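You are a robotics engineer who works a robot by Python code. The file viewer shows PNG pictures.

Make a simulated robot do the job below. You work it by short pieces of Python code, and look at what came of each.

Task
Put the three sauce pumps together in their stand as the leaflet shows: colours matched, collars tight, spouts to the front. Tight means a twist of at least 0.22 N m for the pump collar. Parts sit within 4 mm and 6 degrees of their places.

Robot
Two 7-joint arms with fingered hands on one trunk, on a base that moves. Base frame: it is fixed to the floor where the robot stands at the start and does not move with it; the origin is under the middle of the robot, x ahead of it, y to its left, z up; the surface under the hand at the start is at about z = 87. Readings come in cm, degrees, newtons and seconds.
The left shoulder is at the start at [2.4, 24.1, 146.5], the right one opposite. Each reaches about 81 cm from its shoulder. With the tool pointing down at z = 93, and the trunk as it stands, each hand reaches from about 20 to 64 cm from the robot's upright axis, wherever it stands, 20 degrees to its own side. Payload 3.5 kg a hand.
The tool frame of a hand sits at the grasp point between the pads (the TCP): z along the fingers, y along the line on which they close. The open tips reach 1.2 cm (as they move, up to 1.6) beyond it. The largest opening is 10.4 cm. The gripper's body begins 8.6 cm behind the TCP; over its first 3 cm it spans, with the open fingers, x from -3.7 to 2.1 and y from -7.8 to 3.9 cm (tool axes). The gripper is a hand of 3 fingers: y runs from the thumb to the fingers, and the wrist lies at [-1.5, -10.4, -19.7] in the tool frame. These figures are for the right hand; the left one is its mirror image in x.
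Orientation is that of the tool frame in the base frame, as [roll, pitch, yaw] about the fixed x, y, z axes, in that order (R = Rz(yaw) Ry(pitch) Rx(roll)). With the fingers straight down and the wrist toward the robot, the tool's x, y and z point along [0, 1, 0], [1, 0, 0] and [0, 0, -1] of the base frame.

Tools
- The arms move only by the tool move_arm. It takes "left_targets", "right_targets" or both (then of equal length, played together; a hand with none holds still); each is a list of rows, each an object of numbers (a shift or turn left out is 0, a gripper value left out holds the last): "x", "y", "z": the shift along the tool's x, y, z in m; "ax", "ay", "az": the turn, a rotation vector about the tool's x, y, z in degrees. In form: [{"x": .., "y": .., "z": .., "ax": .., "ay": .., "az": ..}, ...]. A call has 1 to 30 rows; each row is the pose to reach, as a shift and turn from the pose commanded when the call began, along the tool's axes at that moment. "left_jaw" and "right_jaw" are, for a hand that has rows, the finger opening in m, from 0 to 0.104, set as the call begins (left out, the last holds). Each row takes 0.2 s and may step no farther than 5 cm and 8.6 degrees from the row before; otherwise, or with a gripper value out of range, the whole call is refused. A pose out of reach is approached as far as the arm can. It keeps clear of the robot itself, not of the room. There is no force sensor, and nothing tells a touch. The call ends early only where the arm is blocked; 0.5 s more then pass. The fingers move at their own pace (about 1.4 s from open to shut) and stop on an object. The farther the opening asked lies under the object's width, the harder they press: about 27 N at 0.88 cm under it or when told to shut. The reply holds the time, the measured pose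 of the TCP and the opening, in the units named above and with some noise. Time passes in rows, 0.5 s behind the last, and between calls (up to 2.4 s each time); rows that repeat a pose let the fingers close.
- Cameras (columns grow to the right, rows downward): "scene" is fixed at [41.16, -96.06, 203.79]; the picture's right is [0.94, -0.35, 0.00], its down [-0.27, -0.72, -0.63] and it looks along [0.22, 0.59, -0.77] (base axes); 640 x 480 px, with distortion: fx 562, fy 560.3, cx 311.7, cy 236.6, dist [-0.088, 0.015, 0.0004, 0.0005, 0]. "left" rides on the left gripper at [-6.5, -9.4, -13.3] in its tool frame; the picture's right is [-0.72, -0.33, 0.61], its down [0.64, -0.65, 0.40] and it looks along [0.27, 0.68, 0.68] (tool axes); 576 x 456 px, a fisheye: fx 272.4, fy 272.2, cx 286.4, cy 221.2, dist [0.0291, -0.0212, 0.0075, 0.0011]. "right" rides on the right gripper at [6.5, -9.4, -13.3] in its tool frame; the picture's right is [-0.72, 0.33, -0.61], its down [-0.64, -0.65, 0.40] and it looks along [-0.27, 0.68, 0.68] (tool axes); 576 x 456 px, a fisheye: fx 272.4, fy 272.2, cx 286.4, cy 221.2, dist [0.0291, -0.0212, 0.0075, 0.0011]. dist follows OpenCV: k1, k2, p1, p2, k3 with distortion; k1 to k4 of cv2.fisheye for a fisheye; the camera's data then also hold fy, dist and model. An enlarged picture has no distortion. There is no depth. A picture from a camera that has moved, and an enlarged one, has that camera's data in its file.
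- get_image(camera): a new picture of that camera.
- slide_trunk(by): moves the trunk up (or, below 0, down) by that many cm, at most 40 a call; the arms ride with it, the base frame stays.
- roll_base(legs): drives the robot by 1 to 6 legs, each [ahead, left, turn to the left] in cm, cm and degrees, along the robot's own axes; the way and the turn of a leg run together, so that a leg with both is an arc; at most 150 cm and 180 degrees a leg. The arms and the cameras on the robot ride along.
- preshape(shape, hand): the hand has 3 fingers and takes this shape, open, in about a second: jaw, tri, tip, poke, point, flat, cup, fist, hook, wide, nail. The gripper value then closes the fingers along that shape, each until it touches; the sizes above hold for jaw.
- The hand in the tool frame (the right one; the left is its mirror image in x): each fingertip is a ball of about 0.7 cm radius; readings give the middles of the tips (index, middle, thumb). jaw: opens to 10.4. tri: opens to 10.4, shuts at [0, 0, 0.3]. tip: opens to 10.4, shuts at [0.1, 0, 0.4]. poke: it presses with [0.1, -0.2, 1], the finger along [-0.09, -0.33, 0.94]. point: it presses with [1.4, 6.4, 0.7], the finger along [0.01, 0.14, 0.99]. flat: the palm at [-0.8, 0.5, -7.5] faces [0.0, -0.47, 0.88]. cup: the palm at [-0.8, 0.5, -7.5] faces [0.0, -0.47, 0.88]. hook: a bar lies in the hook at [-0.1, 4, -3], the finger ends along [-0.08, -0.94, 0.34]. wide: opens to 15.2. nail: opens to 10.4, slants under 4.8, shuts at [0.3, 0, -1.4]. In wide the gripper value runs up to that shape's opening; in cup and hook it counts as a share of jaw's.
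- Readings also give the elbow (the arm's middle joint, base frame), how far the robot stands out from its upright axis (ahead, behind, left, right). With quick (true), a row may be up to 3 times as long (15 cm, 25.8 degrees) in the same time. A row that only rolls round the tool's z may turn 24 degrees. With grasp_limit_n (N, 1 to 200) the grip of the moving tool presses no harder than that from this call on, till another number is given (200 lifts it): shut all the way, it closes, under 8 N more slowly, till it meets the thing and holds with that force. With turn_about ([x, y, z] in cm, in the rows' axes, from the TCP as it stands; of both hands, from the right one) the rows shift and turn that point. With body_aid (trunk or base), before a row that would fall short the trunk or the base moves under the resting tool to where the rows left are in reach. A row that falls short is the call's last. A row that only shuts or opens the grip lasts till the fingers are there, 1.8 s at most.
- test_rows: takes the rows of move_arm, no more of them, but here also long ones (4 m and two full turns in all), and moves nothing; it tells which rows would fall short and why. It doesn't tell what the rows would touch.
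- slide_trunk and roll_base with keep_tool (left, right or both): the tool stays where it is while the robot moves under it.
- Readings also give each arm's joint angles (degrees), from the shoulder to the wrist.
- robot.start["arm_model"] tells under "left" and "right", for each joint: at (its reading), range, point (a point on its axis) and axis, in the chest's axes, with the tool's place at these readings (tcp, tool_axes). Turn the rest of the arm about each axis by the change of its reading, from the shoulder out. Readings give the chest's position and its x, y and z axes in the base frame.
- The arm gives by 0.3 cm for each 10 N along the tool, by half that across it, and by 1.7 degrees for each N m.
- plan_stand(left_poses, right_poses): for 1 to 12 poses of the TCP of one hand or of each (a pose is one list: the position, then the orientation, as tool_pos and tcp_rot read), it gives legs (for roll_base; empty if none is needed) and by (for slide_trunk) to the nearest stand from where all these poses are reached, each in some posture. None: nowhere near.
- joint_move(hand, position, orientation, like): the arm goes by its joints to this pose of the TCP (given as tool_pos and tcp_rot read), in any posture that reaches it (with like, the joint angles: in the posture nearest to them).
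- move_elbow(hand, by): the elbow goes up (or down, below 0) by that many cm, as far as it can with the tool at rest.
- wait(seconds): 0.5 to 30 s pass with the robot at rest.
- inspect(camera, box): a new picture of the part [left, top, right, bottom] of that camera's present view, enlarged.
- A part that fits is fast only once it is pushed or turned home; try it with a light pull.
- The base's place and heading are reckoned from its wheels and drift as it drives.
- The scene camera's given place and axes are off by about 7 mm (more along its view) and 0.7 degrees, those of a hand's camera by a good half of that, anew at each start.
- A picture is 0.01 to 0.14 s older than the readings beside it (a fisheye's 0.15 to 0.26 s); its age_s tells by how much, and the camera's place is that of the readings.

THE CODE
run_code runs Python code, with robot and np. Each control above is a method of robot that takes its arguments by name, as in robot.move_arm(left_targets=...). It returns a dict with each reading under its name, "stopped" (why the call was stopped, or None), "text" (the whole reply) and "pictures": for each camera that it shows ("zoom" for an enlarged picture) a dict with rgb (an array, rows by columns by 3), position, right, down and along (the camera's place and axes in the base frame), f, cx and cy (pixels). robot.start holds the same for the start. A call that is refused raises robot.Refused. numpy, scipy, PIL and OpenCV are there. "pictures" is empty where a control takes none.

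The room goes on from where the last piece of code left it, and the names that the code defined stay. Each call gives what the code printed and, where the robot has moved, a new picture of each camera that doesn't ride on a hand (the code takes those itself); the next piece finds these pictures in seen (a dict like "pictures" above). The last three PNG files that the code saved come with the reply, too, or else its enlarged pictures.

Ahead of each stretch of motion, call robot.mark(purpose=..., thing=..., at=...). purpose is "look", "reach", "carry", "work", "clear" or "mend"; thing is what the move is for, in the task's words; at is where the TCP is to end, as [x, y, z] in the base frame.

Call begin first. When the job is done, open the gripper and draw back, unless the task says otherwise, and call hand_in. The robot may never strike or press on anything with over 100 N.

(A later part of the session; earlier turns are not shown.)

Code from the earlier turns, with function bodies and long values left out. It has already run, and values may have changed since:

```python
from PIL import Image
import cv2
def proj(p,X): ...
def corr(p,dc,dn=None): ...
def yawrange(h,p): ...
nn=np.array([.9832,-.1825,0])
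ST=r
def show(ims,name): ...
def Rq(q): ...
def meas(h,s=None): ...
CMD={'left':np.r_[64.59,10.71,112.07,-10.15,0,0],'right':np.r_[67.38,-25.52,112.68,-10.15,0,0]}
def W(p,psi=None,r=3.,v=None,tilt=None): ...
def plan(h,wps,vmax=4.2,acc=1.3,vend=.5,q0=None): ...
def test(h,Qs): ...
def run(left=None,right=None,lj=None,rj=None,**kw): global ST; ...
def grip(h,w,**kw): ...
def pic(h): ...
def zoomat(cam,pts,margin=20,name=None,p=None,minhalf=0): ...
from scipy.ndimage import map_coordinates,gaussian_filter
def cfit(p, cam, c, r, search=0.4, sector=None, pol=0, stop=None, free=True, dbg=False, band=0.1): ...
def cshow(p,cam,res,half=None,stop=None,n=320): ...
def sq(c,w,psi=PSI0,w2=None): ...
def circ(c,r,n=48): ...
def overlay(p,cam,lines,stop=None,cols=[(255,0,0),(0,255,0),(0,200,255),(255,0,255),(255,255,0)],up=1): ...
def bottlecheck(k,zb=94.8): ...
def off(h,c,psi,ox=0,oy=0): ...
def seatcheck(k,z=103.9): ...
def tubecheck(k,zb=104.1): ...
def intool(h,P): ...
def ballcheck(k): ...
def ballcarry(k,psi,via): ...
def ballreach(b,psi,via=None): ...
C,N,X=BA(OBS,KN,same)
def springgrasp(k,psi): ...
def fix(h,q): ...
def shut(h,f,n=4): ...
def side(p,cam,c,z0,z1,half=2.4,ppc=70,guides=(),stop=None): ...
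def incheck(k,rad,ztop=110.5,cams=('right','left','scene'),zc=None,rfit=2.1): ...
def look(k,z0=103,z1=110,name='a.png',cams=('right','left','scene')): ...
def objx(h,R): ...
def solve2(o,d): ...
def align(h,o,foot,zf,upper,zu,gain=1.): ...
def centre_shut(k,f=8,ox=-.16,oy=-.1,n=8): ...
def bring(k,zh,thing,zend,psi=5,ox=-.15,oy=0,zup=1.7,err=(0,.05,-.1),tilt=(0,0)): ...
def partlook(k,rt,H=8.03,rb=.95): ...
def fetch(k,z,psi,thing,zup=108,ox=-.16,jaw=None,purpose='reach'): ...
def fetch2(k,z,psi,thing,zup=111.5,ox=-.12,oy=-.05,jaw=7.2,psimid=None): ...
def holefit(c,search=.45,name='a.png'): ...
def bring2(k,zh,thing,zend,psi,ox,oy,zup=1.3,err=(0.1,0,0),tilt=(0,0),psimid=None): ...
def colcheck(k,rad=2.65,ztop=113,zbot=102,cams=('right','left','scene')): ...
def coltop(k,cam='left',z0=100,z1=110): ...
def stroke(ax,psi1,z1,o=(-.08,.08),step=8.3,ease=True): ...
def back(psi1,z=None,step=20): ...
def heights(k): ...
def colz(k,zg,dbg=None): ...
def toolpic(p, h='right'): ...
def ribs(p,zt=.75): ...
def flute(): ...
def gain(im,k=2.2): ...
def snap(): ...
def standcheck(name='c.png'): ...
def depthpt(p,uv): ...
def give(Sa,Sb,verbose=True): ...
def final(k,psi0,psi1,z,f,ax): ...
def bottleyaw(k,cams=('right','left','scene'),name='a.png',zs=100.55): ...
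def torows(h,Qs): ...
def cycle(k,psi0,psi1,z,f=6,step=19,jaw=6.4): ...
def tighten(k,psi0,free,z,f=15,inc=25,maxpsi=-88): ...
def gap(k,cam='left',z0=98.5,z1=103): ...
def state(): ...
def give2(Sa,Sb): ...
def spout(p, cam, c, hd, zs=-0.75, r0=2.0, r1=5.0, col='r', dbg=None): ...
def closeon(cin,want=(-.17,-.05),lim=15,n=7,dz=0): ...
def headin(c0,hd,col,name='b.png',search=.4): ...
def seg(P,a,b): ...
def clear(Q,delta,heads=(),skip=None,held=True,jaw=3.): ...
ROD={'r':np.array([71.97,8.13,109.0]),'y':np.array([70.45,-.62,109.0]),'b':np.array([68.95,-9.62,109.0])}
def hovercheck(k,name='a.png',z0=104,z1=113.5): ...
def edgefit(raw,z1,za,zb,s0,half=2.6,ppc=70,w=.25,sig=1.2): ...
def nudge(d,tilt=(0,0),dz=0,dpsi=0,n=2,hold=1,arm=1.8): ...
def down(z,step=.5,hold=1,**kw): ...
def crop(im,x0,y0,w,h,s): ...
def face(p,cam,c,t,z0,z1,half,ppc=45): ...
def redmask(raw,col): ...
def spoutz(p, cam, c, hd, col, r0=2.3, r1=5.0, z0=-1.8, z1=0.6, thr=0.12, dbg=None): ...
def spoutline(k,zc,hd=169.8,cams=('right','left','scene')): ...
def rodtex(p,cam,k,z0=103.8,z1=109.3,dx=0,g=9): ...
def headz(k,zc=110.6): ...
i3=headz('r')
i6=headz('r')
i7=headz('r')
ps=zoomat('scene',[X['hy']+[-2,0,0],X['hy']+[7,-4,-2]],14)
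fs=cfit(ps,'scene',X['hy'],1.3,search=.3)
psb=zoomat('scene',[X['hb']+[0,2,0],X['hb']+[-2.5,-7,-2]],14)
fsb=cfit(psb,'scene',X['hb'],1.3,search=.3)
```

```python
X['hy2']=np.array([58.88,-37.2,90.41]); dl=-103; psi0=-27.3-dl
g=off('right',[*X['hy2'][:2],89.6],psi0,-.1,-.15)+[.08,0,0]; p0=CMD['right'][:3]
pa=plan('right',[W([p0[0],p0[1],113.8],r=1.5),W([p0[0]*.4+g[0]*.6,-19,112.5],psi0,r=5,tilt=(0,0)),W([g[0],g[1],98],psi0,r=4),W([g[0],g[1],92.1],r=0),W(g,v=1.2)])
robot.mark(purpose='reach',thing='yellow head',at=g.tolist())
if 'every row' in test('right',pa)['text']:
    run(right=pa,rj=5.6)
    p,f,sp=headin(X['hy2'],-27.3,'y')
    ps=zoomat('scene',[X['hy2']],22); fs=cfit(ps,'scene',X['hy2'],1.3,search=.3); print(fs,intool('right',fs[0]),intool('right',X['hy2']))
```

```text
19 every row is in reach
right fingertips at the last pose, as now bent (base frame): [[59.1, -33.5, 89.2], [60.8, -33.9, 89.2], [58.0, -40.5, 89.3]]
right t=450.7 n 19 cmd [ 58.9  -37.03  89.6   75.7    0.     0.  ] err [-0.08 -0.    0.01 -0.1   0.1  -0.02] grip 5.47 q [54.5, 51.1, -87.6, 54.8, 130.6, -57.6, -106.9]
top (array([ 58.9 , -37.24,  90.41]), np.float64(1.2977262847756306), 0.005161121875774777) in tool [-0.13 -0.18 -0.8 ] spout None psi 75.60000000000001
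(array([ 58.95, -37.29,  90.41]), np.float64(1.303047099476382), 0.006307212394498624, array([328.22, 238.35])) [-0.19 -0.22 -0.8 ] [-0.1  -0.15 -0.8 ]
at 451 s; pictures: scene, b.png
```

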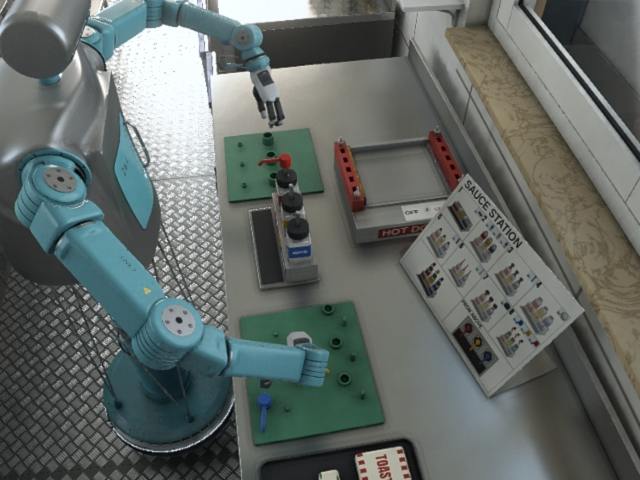

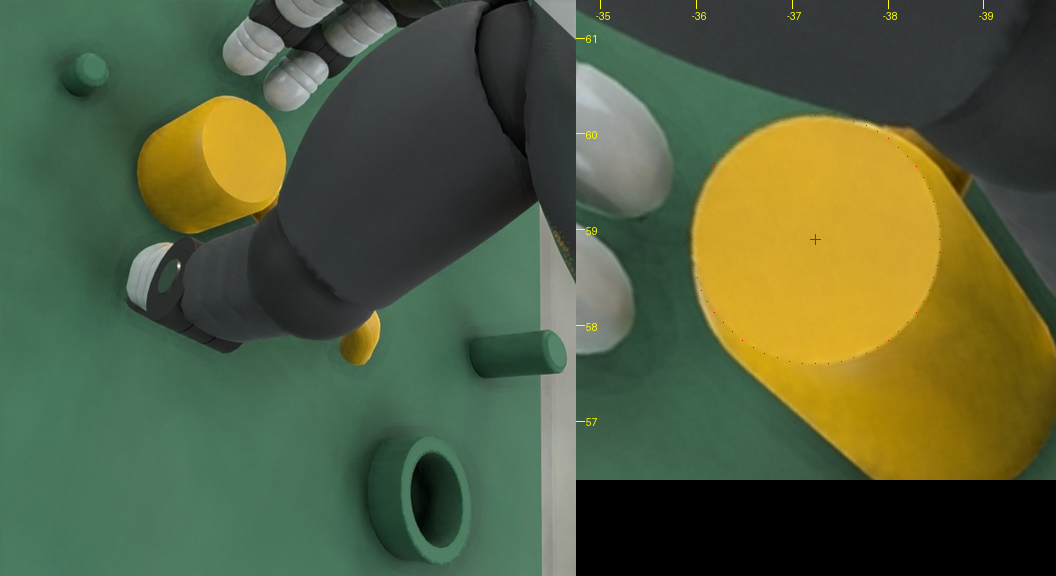

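```python
closeon((-.14,-.19),want=(-.14,-.19),lim=15,n=6)
p,f,sp=headin(np.array([58.9,-37.24,90.41]),-27.3,'y')
```

```text
right t=453.6 n 6 cmd [ 58.9  -37.03  89.6   75.7    0.     0.  ] err [-0.08 -0.    0.   -0.1  -0.02 -0.1 ] grip 2.13 q [54.5, 51.1, -87.6, 54.9, 130.6, -57.6, -106.8]
[[0.6, 1.82, 0.47], [-1.07, 1.61, 0.47], [0.01, -1.88, 0.29]] [-0.02  0.02  1.9 ]
top (array([ 59.05, -36.83,  90.41]), np.float64(1.2675092039619327), 0.03209473230694034) in tool [-0.17  0.25 -0.81] spout None psi 75.60000000000001
at 454 s; pictures: scene, b.png
```

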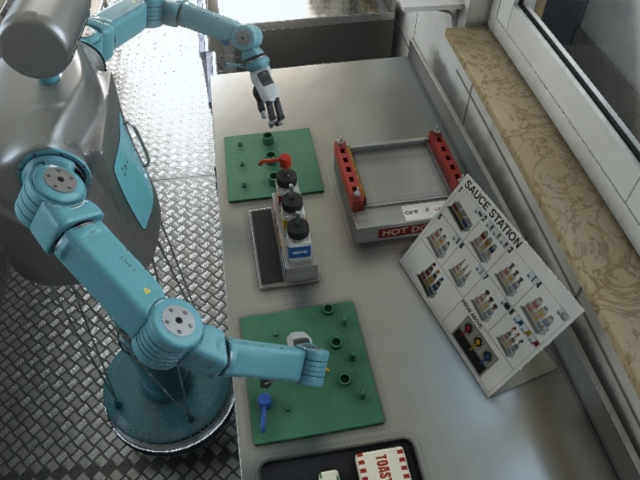

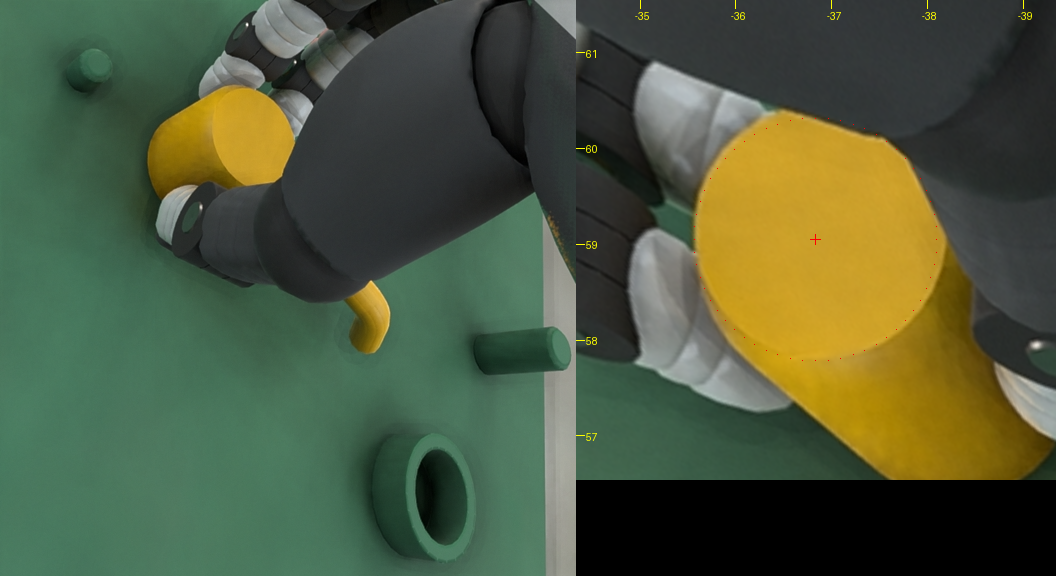

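```python
psi1=169.8-dl-360
t=off('right',[*ROD['y'][:2],111.35],psi1,-.25,0.); g=CMD['right'][:3]
pb=plan('right',[W([g[0],g[1],101],r=6),W([63,-21,113.5],-10,r=7),W([t[0],t[1],113.3],psi1,r=1.2),W(t)]); pb=np.vstack([pb,pb[-1]])
print(clear(pb,dl,heads='r',skip='y').min())
robot.mark(purpose='carry',thing='yellow head',at=[t[0],t[1],109.3])
if 'every row' in test('right',pb)['text']:
    run(right=pb); print(ST['right_fingertips'])
    H=hovercheck('y'); spoutline('y',112.1)
```

```text
1.8762079859767078
26 every row is in reach
right fingertips at the last pose, as now bent (base frame): [[71.4, -2.4, 110.9], [69.6, -2.3, 110.9], [70.6, 1.4, 111.0]]
right t=459.2 n 26 cmd [ 70.7   -0.61 111.35 -87.2    0.     0.  ] err [-0.15  0.11 -0.08  0.1   0.2   0.01] grip 2.22 q [86.0, -14.8, -96.8, 54.8, 67.7, -113.1, 143.9]
[[0.6, 1.82, 0.47], [-1.07, 1.57, 0.37], [0.16, -2.03, 0.23]]
right level None vertical None cam [ 6.5  9.8 12.4]
left level None vertical {'slope': np.float64(-9.32), 'z': np.float64(112.01), 'w': np.float64(0.95), 'n': 23} cam [-6.1 34.9  9.7]
scene level (np.float64(165.63), np.float64(-0.27), np.float64(1.18), 26) vertical {'slope': np.float64(3.5), 'z': np.float64(111.65), 'w': np.float64(1.24), 'n': 27} cam [-29.3 -95.4  91.7]
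at 459 s; pictures: scene, a.png, b.png
```

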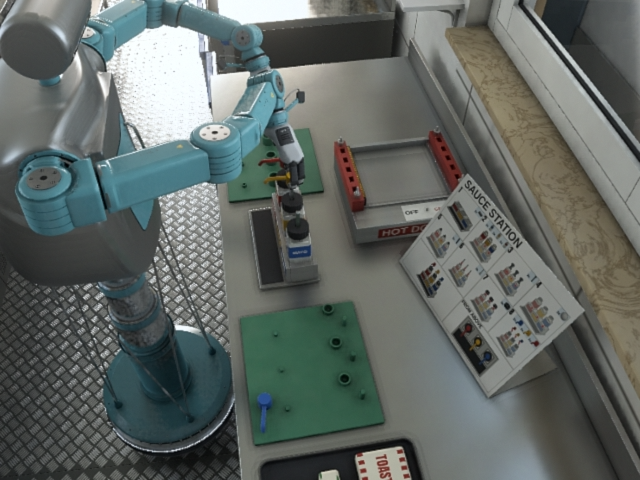

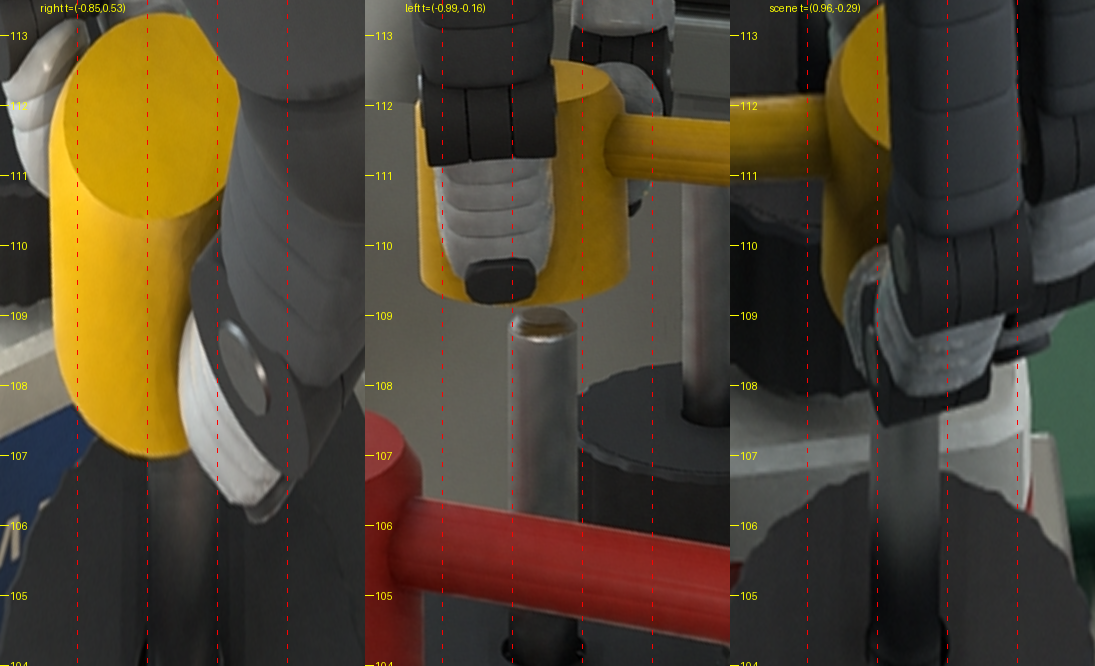

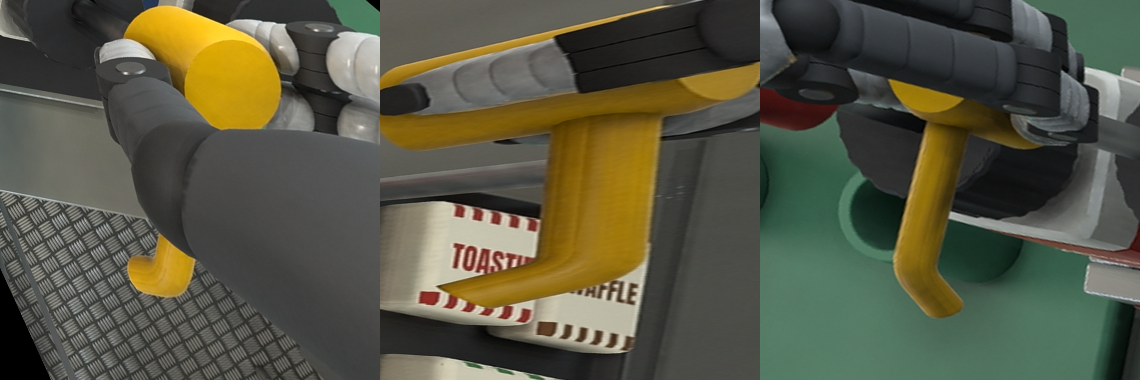

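```python
for cam,items in {'right':[(105.6,106.8,-.5),(104.5,105.6,.47),(109.5,111.4,-1.87)],
                  'left':[(107,108.6,-.53),(108.1,108.6,.43),(109.8,111.8,-1.83),(109.8,110.3,1.15)],
                  'scene':[(106.8,107.3,-.6),(106.8,107.3,.4),(109.8,110.7,-1.27)]}.items():
    print(cam,H[cam][1][:2],[{k:float(v) for k,v in edgefit(H[cam][2],113.5,*it,w=.15).items()} for it in items])
c=np.r_[ROD['y'][:2]+[.25,-.2],112.1]
pL=zoomat('left',[c,c-7.5*nn-[0,0,2]],20)
print(spoutz(pL,'left',c,169.8,'y',z0=-1.6,z1=.2,thr=.35))
print(gain if False else '')
raw=H['right'][2]; Image.fromarray(np.clip(raw.astype(float)*3,0,255).astype(np.uint8)).save('c.png')
```

```text
right [-0.85  0.53] [{'z': 106.2, 's': -0.458, 'deg': -4.28, 'res': 0.01}, {'z': 105.02, 's': 0.382, 'deg': -8.67, 'res': 0.018}, {'z': 110.45, 's': -1.891, 'deg': -1.21, 'res': 0.001}]
left [-0.99 -0.16] [{'z': 107.77, 's': -0.57, 'deg': -0.09, 'res': 0.001}, {'z': 108.32, 's': 0.422, 'deg': -0.22, 'res': 0.0}, {'z': 110.77, 's': -1.85, 'deg': -1.39, 'res': 0.003}, {'z': 110.02, 's': 1.134, 'deg': -0.53, 'res': 0.001}]
scene [ 0.96 -0.29] [{'z': 107.02, 's': -0.604, 'deg': -0.47, 'res': 0.003}, {'z': 107.02, 's': 0.377, 'deg': 1.5, 'res': 0.001}, {'z': 110.25, 's': -1.291, 'deg': 1.32, 'res': 0.001}]
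{'slope': np.float64(0.92), 'z': np.float64(111.47), 'w': np.float64(0.83), 'n': 27}
at 459 s; pictures: c.png
```

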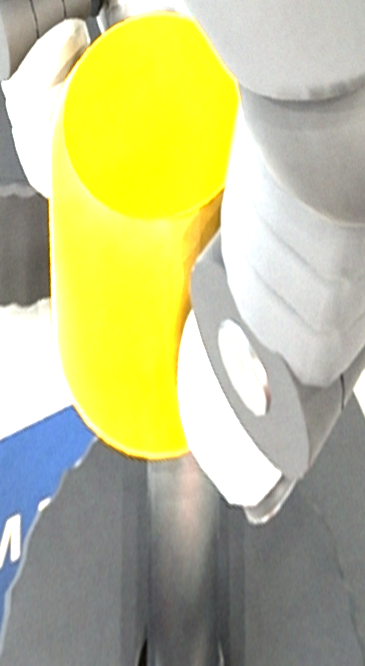

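```python
nudge((-.285,.17),tilt=(-.3,-1.2),dz=-.3,dpsi=2.7)
H=hovercheck('y')
```

```text
right t=460.0 n 3 cmd [ 70.38  -0.43 111.05 -84.5   -0.3   -1.2 ] err [ 0.07  0.03  0.03  0.1   0.12 -0.02] grip 2.22 q [85.9, -13.6, -97.4, 59.2, 66.6, -112.7, 144.9]
at 460 s; pictures: scene, a.png
```

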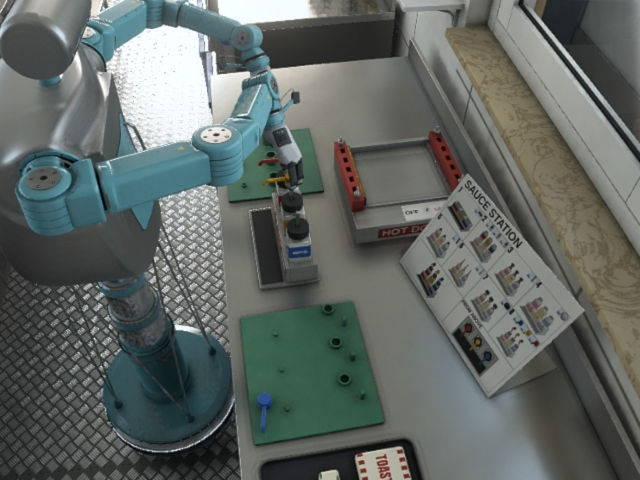

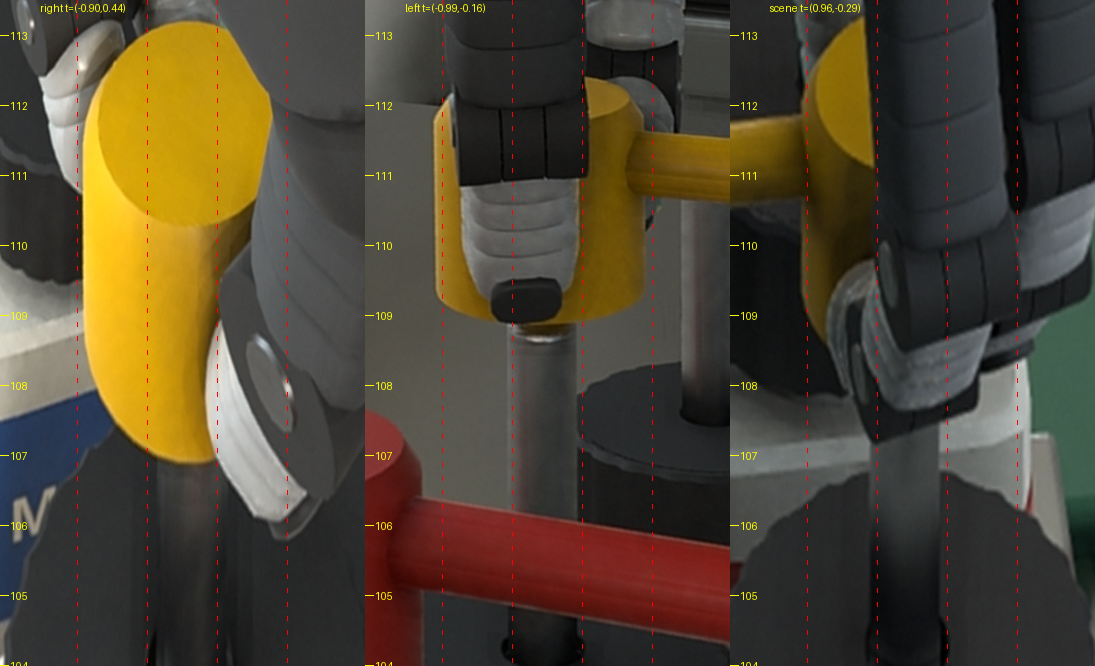

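```python
robot.mark(purpose='work',thing='yellow head',at=[*CMD['right'][:2],109.3])
down(110.1,.48,hold=0)
down(108.6,.38,hold=1,rj=0,grasp_limit_n=27)
H=hovercheck('y',z0=103,z1=112.5)
c=np.r_[ROD['y'][:2],110.6]
pL=zoomat('left',[c,c-7.5*nn-[0,0,2]],20); print(spoutz(pL,'left',c,169.8,'y',z0=-1.7,z1=.5,thr=.35))
```

```text
right t=460.7 n 2 cmd [ 70.38  -0.43 110.1  -84.5   -0.3   -1.2 ] err [ 0.07 -0.18  0.21 -0.    0.11  0.08] grip 2.21 q [85.1, -13.8, -97.8, 58.5, 66.1, -112.0, 144.9]
[[0.6, 1.82, 0.47], [-1.07, 1.57, 0.37], [0.16, -2.03, 0.23]]
right t=461.9 n 5 cmd [ 70.38  -0.43 108.6  -84.5   -0.3   -1.2 ] err [ 0.01 -0.07  0.65 -0.    0.03 -0.13] grip 1.94 q [83.7, -14.0, -98.4, 57.7, 65.0, -111.1, 145.0]
[[0.95, 1.47, 0.24], [-1.14, 1.53, 0.26], [-0.01, -1.93, 0.37]]
{'slope': np.float64(0.32), 'z': np.float64(109.77), 'w': np.float64(0.84), 'n': 27}
at 462 s; pictures: scene, a.png
```

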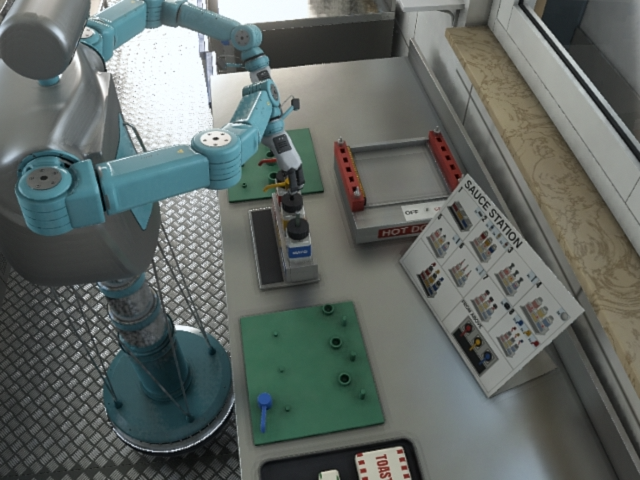

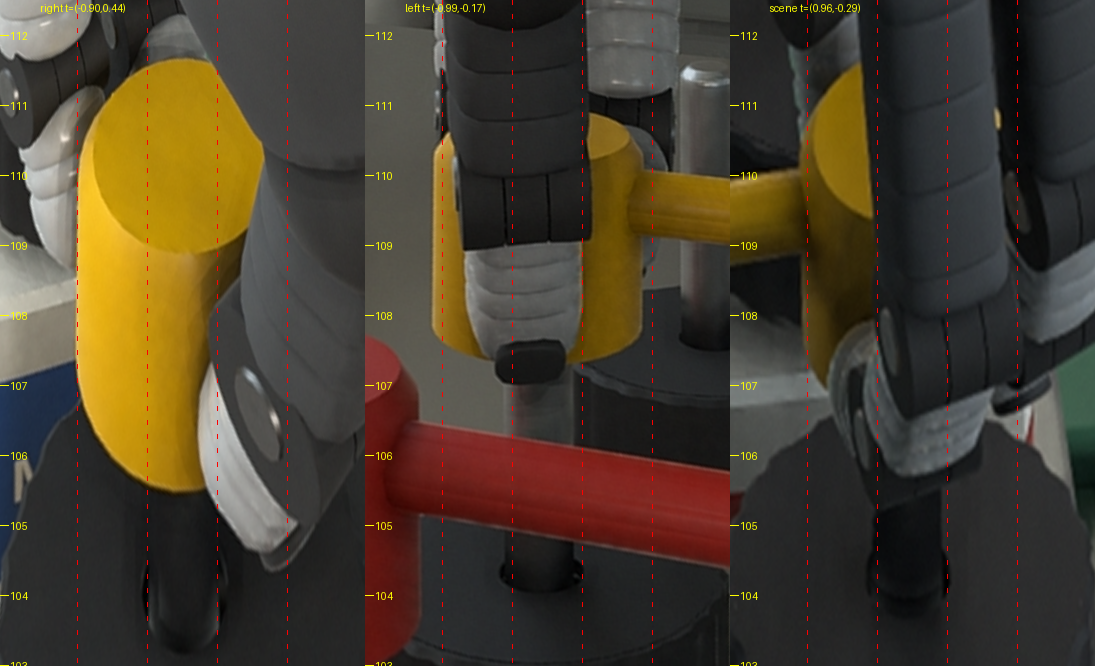

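```python
def lview(k):
    c=np.r_[ROD[k][:2],110.6]; p=zoomat('left',[c+2*nn,c-7.5*nn-[0,0,2],c-[0,0,9]],20)
    ps=zoomat('scene',[c+2*nn,c-7.5*nn-[0,0,2],c-[0,0,10]],12)
    print('left',spoutz(p,'left',c,169.8,k,z0=-1.7,z1=.8,thr={'y':.35,'r':.12,'b':.15}[k]),'scene',spout(ps,'scene',c,169.8,col=k,r0=2.4))
    return np.hstack([side(p,'left',ROD[k],100,112.5,half=3.,ppc=46,guides=(-1.5,1.5))[0],side(ps,'scene',ROD[k],100,112.5,half=3.,ppc=46,guides=(-1.5,1.5))[0]])
j0=lview('y')
down(109.9,.45,hold=1)
j1=lview('y'); show([j0,j1],'a.png')
```

```text
left {'slope': np.float64(0.41), 'z': np.float64(109.77), 'w': np.float64(0.83), 'n': 27} scene (np.float64(176.03), np.float64(-0.11), np.float64(1.14), 26)
right t=462.9 n 4 cmd [ 70.38  -0.43 109.9  -84.5   -0.3   -1.2 ] err [-0.21 -0.01 -0.17  0.1   0.09  0.28] grip 1.83 q [84.3, -13.8, -97.7, 58.5, 65.4, -112.0, 145.0]
[[0.89, 1.63, 0.41], [-1.09, 1.57, 0.36], [0.14, -1.94, 0.22]]
left {'slope': np.float64(-0.61), 'z': np.float64(110.21), 'w': np.float64(0.83), 'n': 27} scene (np.float64(175.19), np.float64(-0.63), np.float64(1.14), 26)
at 463 s; pictures: scene, a.png
```

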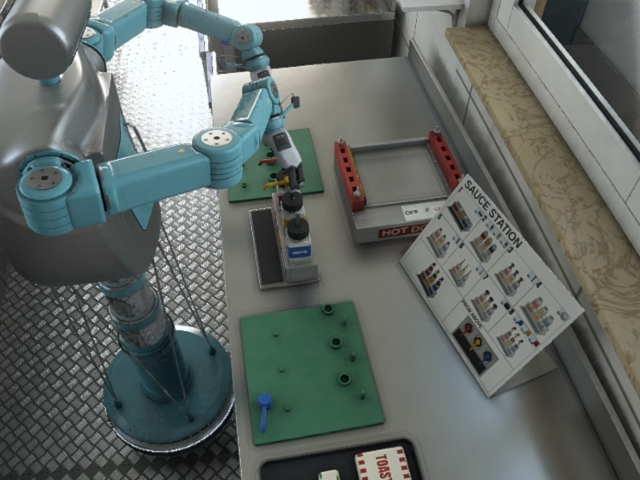

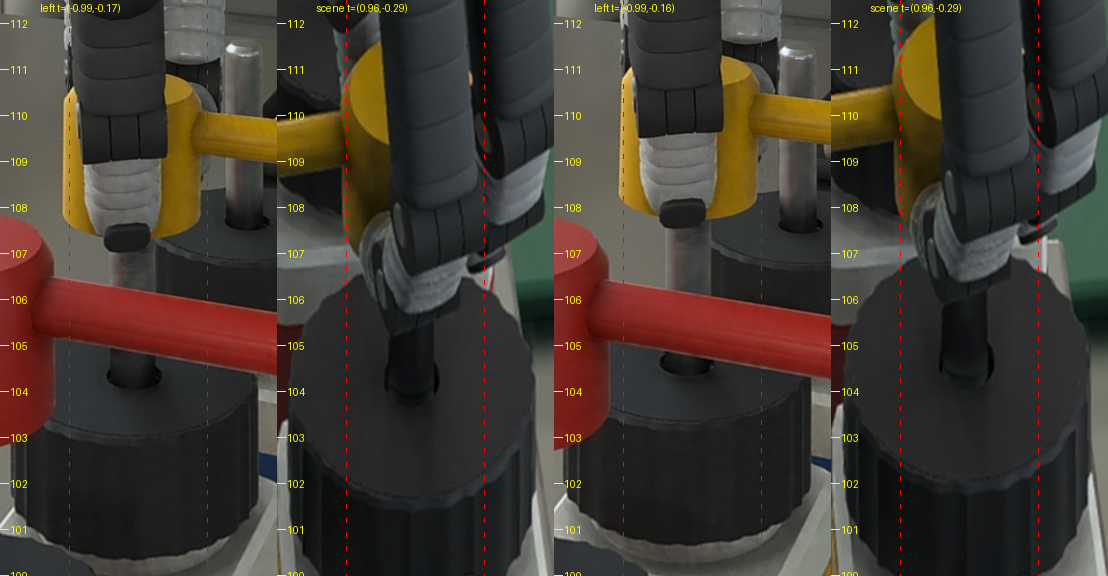

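```python
H=hovercheck('y',z0=103,z1=112.5)
print([{k:float(v) for k,v in edgefit(H['left'][2],112.5,*it,w=.2).items()} for it in [(108.5,110.6,-1.6),(108.5,109.3,1.38),(106.5,107.6,-.6)]])
print([{k:float(v) for k,v in edgefit(H['right'][2],112.5,*it,w=.2).items()} for it in [(108.5,110.3,-1.5)]])
spoutline('y',111.0,cams=('right','scene'))
bottleyaw('y',cams=('left','scene'),name='c.png')
```

```text
[{'z': 109.52, 's': -1.572, 'deg': 1.51, 'res': 0.0}, {'z': 108.87, 's': 1.402, 'deg': 5.05, 'res': 0.004}, {'z': 107.02, 's': -0.463, 'deg': -0.3, 'res': 0.003}]
[{'z': 109.37, 's': -1.381, 'deg': 0.91, 'res': 0.001}]
right level None vertical None cam [ 5.3 10.2 12.1]
scene level (np.float64(175.33), np.float64(-0.23), np.float64(1.13), 26) vertical {'slope': np.float64(-4.08), 'z': np.float64(110.41), 'w': np.float64(1.25), 'n': 26} cam [-29.3 -95.4  92.8]
at 463 s; pictures: a.png, b.png, c.png
```

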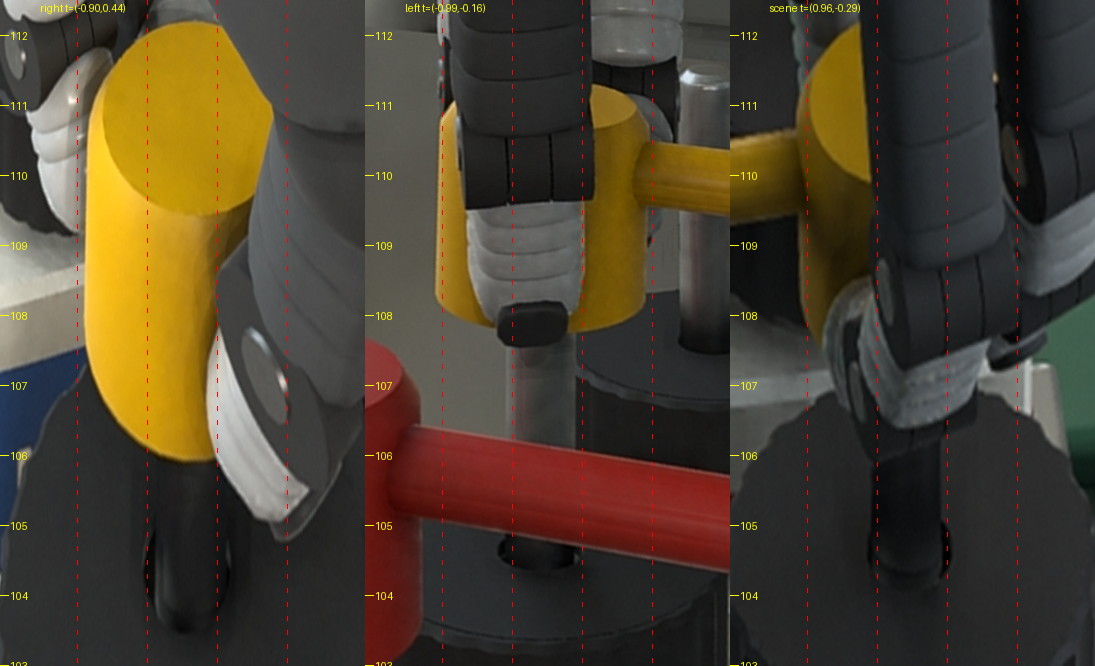

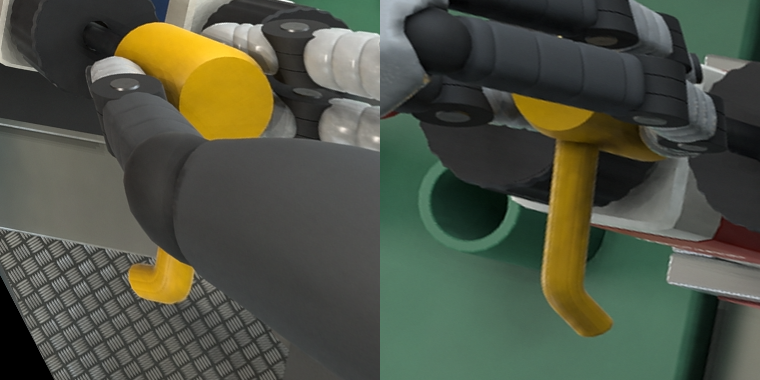

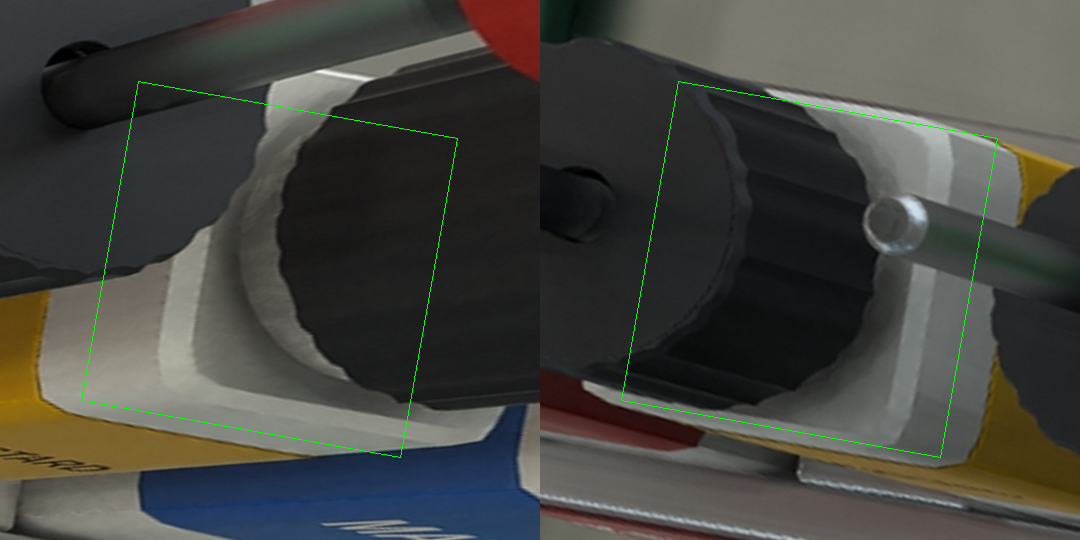

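```python
nudge((0,0),dz=-.7,dpsi=-3.8,n=3,hold=1)
j2=lview('y'); show([j0,j2],'a.png')
bottleyaw('y',cams=('left','scene'),name='c.png')
```

```text
right t=464.2 n 4 cmd [ 70.38  -0.43 109.2  -88.3   -0.3   -1.2 ] err [ 0.02 -0.07  0.02 -0.   -0.07  0.29] grip 1.83 q [83.2, -15.7, -97.4, 53.8, 65.4, -112.3, 146.2]
left {'slope': np.float64(-5.22), 'z': np.float64(109.67), 'w': np.float64(0.87), 'n': 14} scene (np.float64(163.36), np.float64(-0.18), np.float64(1.18), 26)
at 465 s; pictures: scene, a.png, c.png
```

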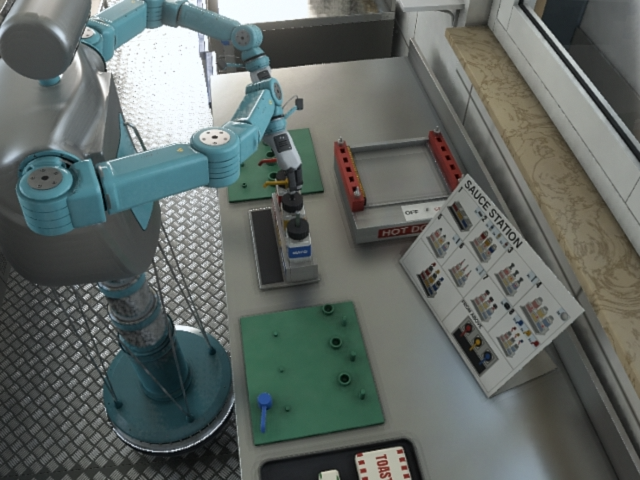

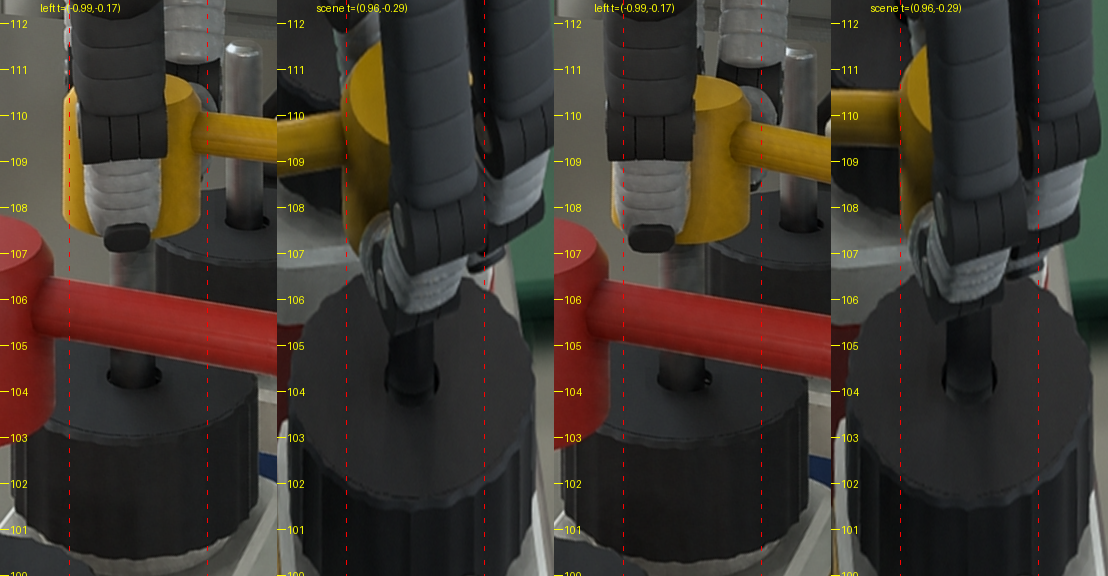

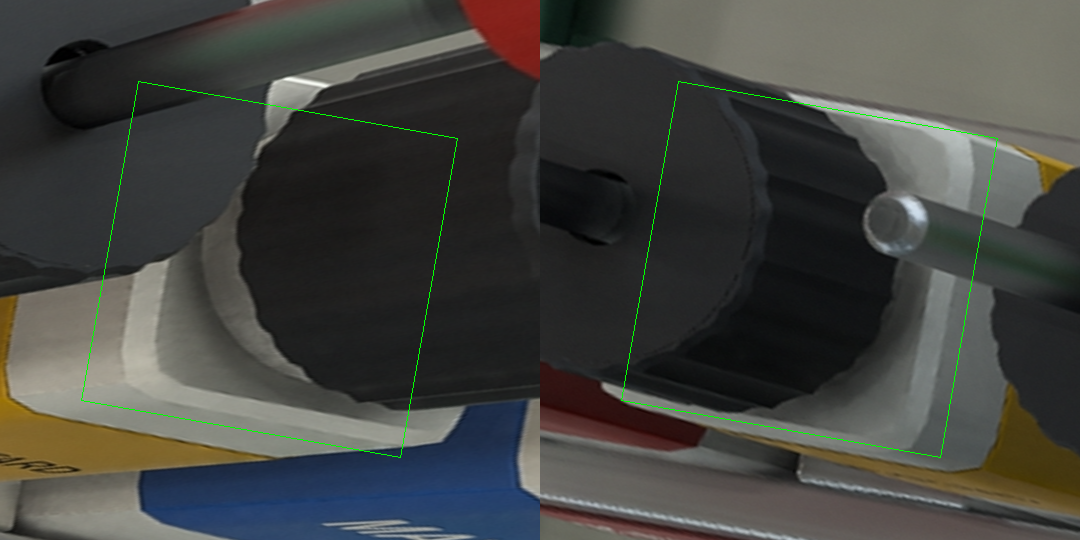

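```python
print(ST['right_fingertips'])
run(right=np.array([CMD['right']]*3),rj=0,grasp_limit_n=6); print(ST['right_fingertips'])
j3=lview('y'); show([j2,j3],'a.png')
```

```text
[[0.85, 1.63, 0.38], [-1.11, 1.57, 0.39], [0.14, -1.94, 0.22]]
right t=466.4 n 3 cmd [ 70.38  -0.43 109.2  -88.3   -0.3   -1.2 ] err [ 0.03 -0.08  0.03 -0.   -0.17  0.09] grip 2.05 q [83.2, -15.6, -97.4, 53.8, 65.4, -112.3, 146.2]
[[0.63, 1.72, 0.37], [-1.05, 1.56, 0.4], [0.09, -2.02, 0.31]]
left {'slope': np.float64(-2.98), 'z': np.float64(109.69), 'w': np.float64(0.85), 'n': 27} scene (np.float64(169.55), np.float64(-0.21), np.float64(1.14), 26)
at 467 s; pictures: scene, a.png
```

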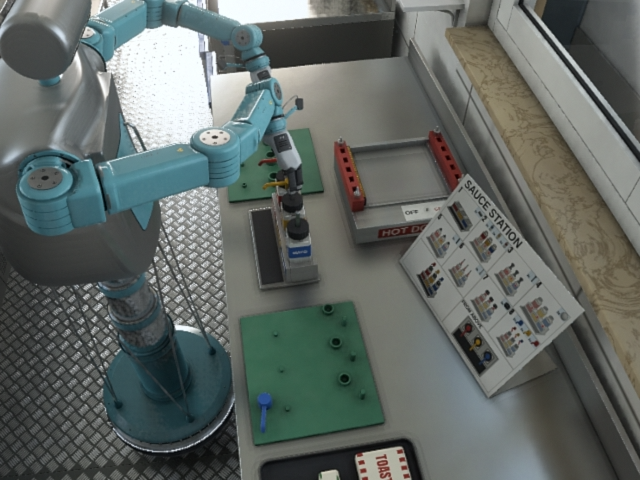

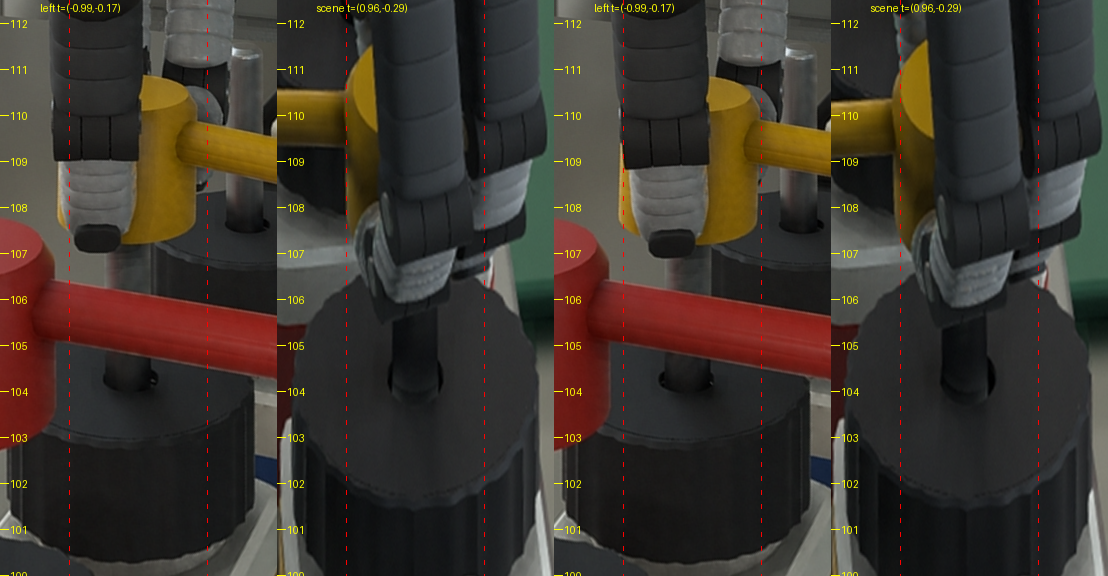

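```python
robot.mark(purpose='clear',thing='yellow head',at=CMD['right'][:3].tolist())
grip('right',5.6,grasp_limit_n=15)
j4=lview('y'); show([j3,j4],'a.png')
```

```text
right t=468.8 n 1 cmd [ 70.38  -0.43 109.2  -88.3   -0.3   -1.2 ] err [-0.04 -0.04 -0.02 -0.    0.03  0.19] grip 5.45 q [83.2, -15.6, -97.5, 53.8, 65.4, -112.3, 146.2]
left {'slope': np.float64(-2.56), 'z': np.float64(109.68), 'w': np.float64(0.85), 'n': 27} scene (np.float64(168.42), np.float64(-0.2), np.float64(1.14), 26)
at 469 s; pictures: scene, a.png
```

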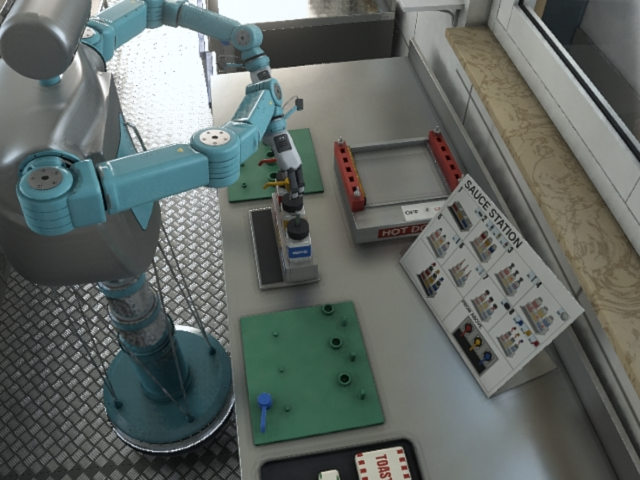

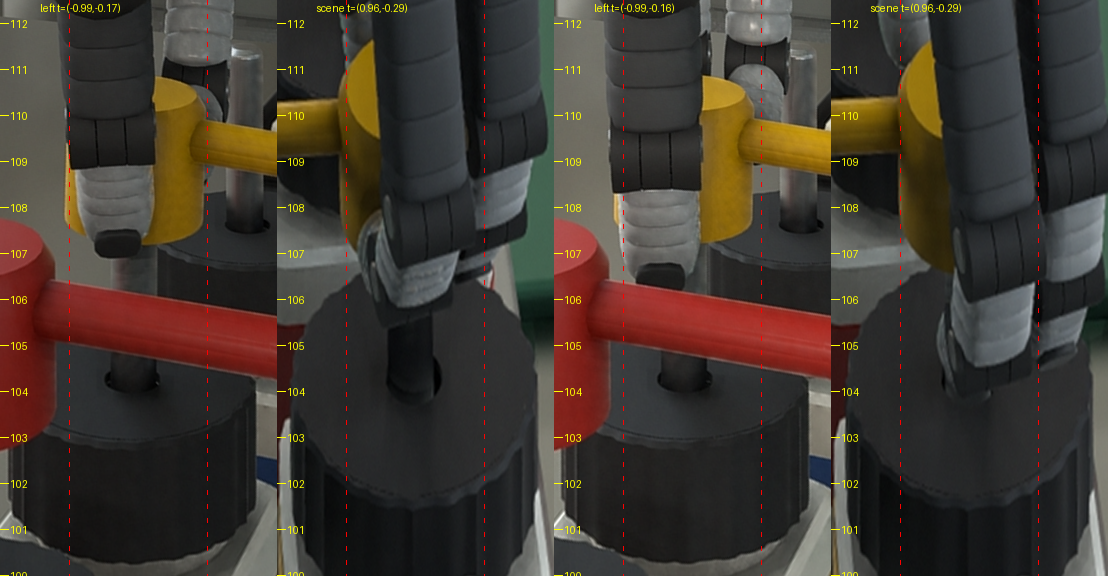

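```python
def spoutedges(p,cam,c,hd=169.8,r0=2.3,r1=5.0,zs=-.8):
    # silhouette edges of the straight spout: returns normals of the two tangent planes through the camera
    q=corr(p,C[cam]); g=gaussian_filter(np.asarray(p['rgb']).astype(float),(.8,.8,0))
    e=np.array([np.cos(np.radians(hd)),np.sin(np.radians(hd)),0]); c=np.array(c)+[0,0,zs]
    v=c+3.5*e-q['position']; n_=np.cross(e,v); n_/=np.linalg.norm(n_)
    s=np.arange(r0,r1,.05); t=np.arange(-1.3,1.3,.01)
    Pt=c+s[:,None,None]*e+t[None,:,None]*n_
    uv=proj(q,Pt.reshape(-1,3)); im=np.stack([map_coordinates(g[...,k],[uv[:,1],uv[:,0]],order=1,mode='nearest') for k in range(3)],-1).reshape(Pt.shape)
    ch=im/(im.sum(-1,keepdims=True)+30); d=np.linalg.norm(np.gradient(gaussian_filter(ch,(1,1.5,0)),axis=1),axis=-1)+np.linalg.norm(np.gradient(gaussian_filter(im,(1,1.5,0)),axis=1),axis=-1)/600
    best=None; sm=s.mean()
    for sl in np.radians(np.arange(-9,9.01,.1)):
        idx=(np.arange(len(t))[None,:]+((s-sm)*np.tan(sl)/.01)[:,None]); prof=map_coordinates(d,[np.broadcast_to(np.arange(len(s))[:,None],idx.shape),idx],order=1).mean(0)
        for w in range(86,99,2):
            sc=np.sqrt(prof[:-w])+np.sqrt(prof[w:]); k=sc.argmax()
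            if best is None or sc[k]>best[0]: best=(sc[k],sl,t[k]+w/200,w/100)
    _,sl,t0,w=best
    P0=c+sm*e+t0*n_; dirn=e+np.tan(sl)*n_; N_=np.cross(dirn,P0-q['position']); N_/=np.linalg.norm(N_)
    vis=cv2.resize(im.astype(np.uint8).transpose(1,0,2),(270,260))
    return N_,np.degrees(sl),t0,w,vis
def spoutdir(k,cams=('left','scene'),zc=110.55,name='b.png'):
    c=np.r_[ROD[k][:2],zc]; Ns=[];vis=[]
    for cam in cams:
        p=zoomat(cam,[c-1*nn,c-6*nn-[0,0,1.5]],{'right':40,'left':14,'scene':10}[cam]); N_,sl,t0,w,v=spoutedges(p,cam,c); Ns.append(N_); vis.append(v); print(k,cam,round(sl,2),round(t0,2),w)
    d=np.linalg.svd(np.array(Ns))[2][-1]; d*=np.sign(-d[0])
    print(k,'heading %.1f slope %.1f'%(np.degrees(np.arctan2(d[1],d[0]))%360,np.degrees(np.arcsin(d[2])))); return vis
v1=spoutdir('r'); v2=spoutdir('y'); show(v1+v2,'b.png')
c=np.r_[ROD['y'][:2],110.55]
pr=zoomat('right',[c+1.5*nn,c-8*nn-[0,0,2]],40,'a.png')
```

```text
r left -0.5 -0.01 0.86
r scene -1.4 -0.07 0.86
r heading 168.0 slope 0.3
y left -2.7 -0.23 0.9
y scene -2.5 -0.26 0.88
y heading 165.0 slope -1.1
at 469 s; pictures: b.png, a.png
```

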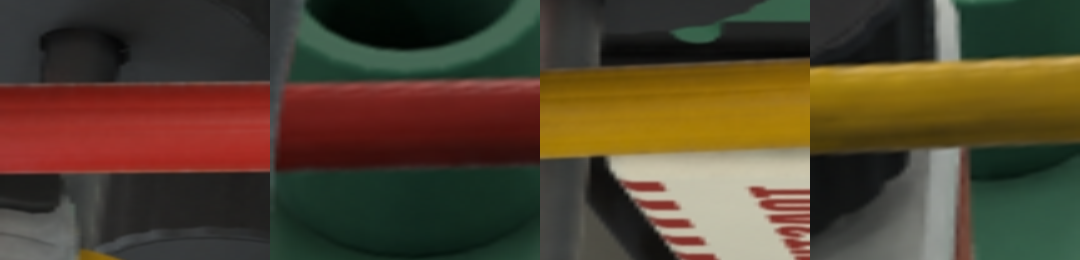

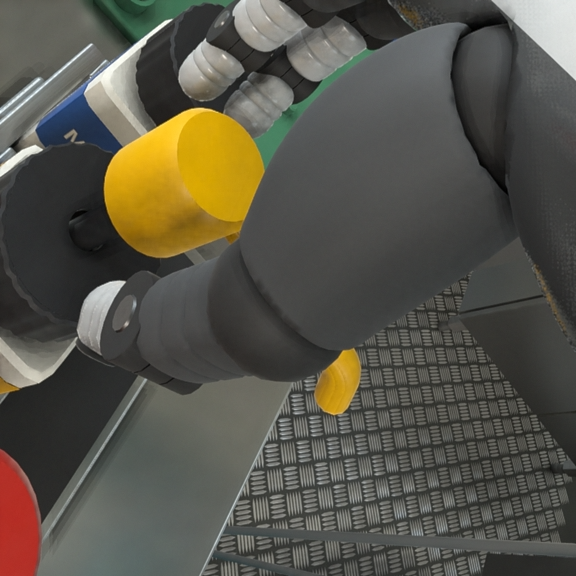

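```python
f=cfit(pr,'right',c,1.3,search=.4); cin=intool('right',f[0]); print(f,cin)
robot.mark(purpose='work',thing='yellow head',at=CMD['right'][:3].tolist())
closeon(cin[:2],want=(-.12,-.05),lim=5,n=1)
run(right=np.array([CMD['right']]*3)); print(ST['right_fingertips'])
v=spoutdir('y'); j5=lview('y'); show([j4,j5],'a.png')
```

```text
(array([ 70.49,  -0.42, 110.55]), np.float64(1.2853886655693507), 0.012867075706776513, array([222.28, 164.13])) [ 0.18 -0.04 -1.37]
right t=469.5 n 1 cmd [ 70.67  -0.43 109.2  -88.3   -0.3   -1.2 ] err [-0.01 -0.16  0.   -0.   -0.07  0.29] grip 4.25 q [83.2, -16.2, -97.5, 52.3, 65.2, -111.9, 145.2]
[[0.63, 2.9, 0.37], [-1.08, 2.86, 0.43], [0.04, -2.94, 0.33]] [-0.16  0.03  2.98]
right t=470.9 n 3 cmd [ 70.67  -0.43 109.2  -88.3   -0.3   -1.2 ] err [-0.03 -0.14 -0.01 -0.    0.03  0.19] grip 2.26 q [83.2, -16.2, -97.5, 52.4, 65.2, -111.8, 145.3]
[[0.63, 1.61, 0.41], [-1.1, 1.86, 0.43], [0.03, -2.15, 0.3]]
y left -3.3 -0.26 0.9
y scene -2.1 -0.26 0.88
y heading 165.0 slope -1.7
left {'slope': np.float64(-3.23), 'z': np.float64(109.69), 'w': np.float64(0.85), 'n': 27} scene (np.float64(169.46), np.float64(-0.27), np.float64(1.13), 26)
at 471 s; pictures: scene, a.png
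```

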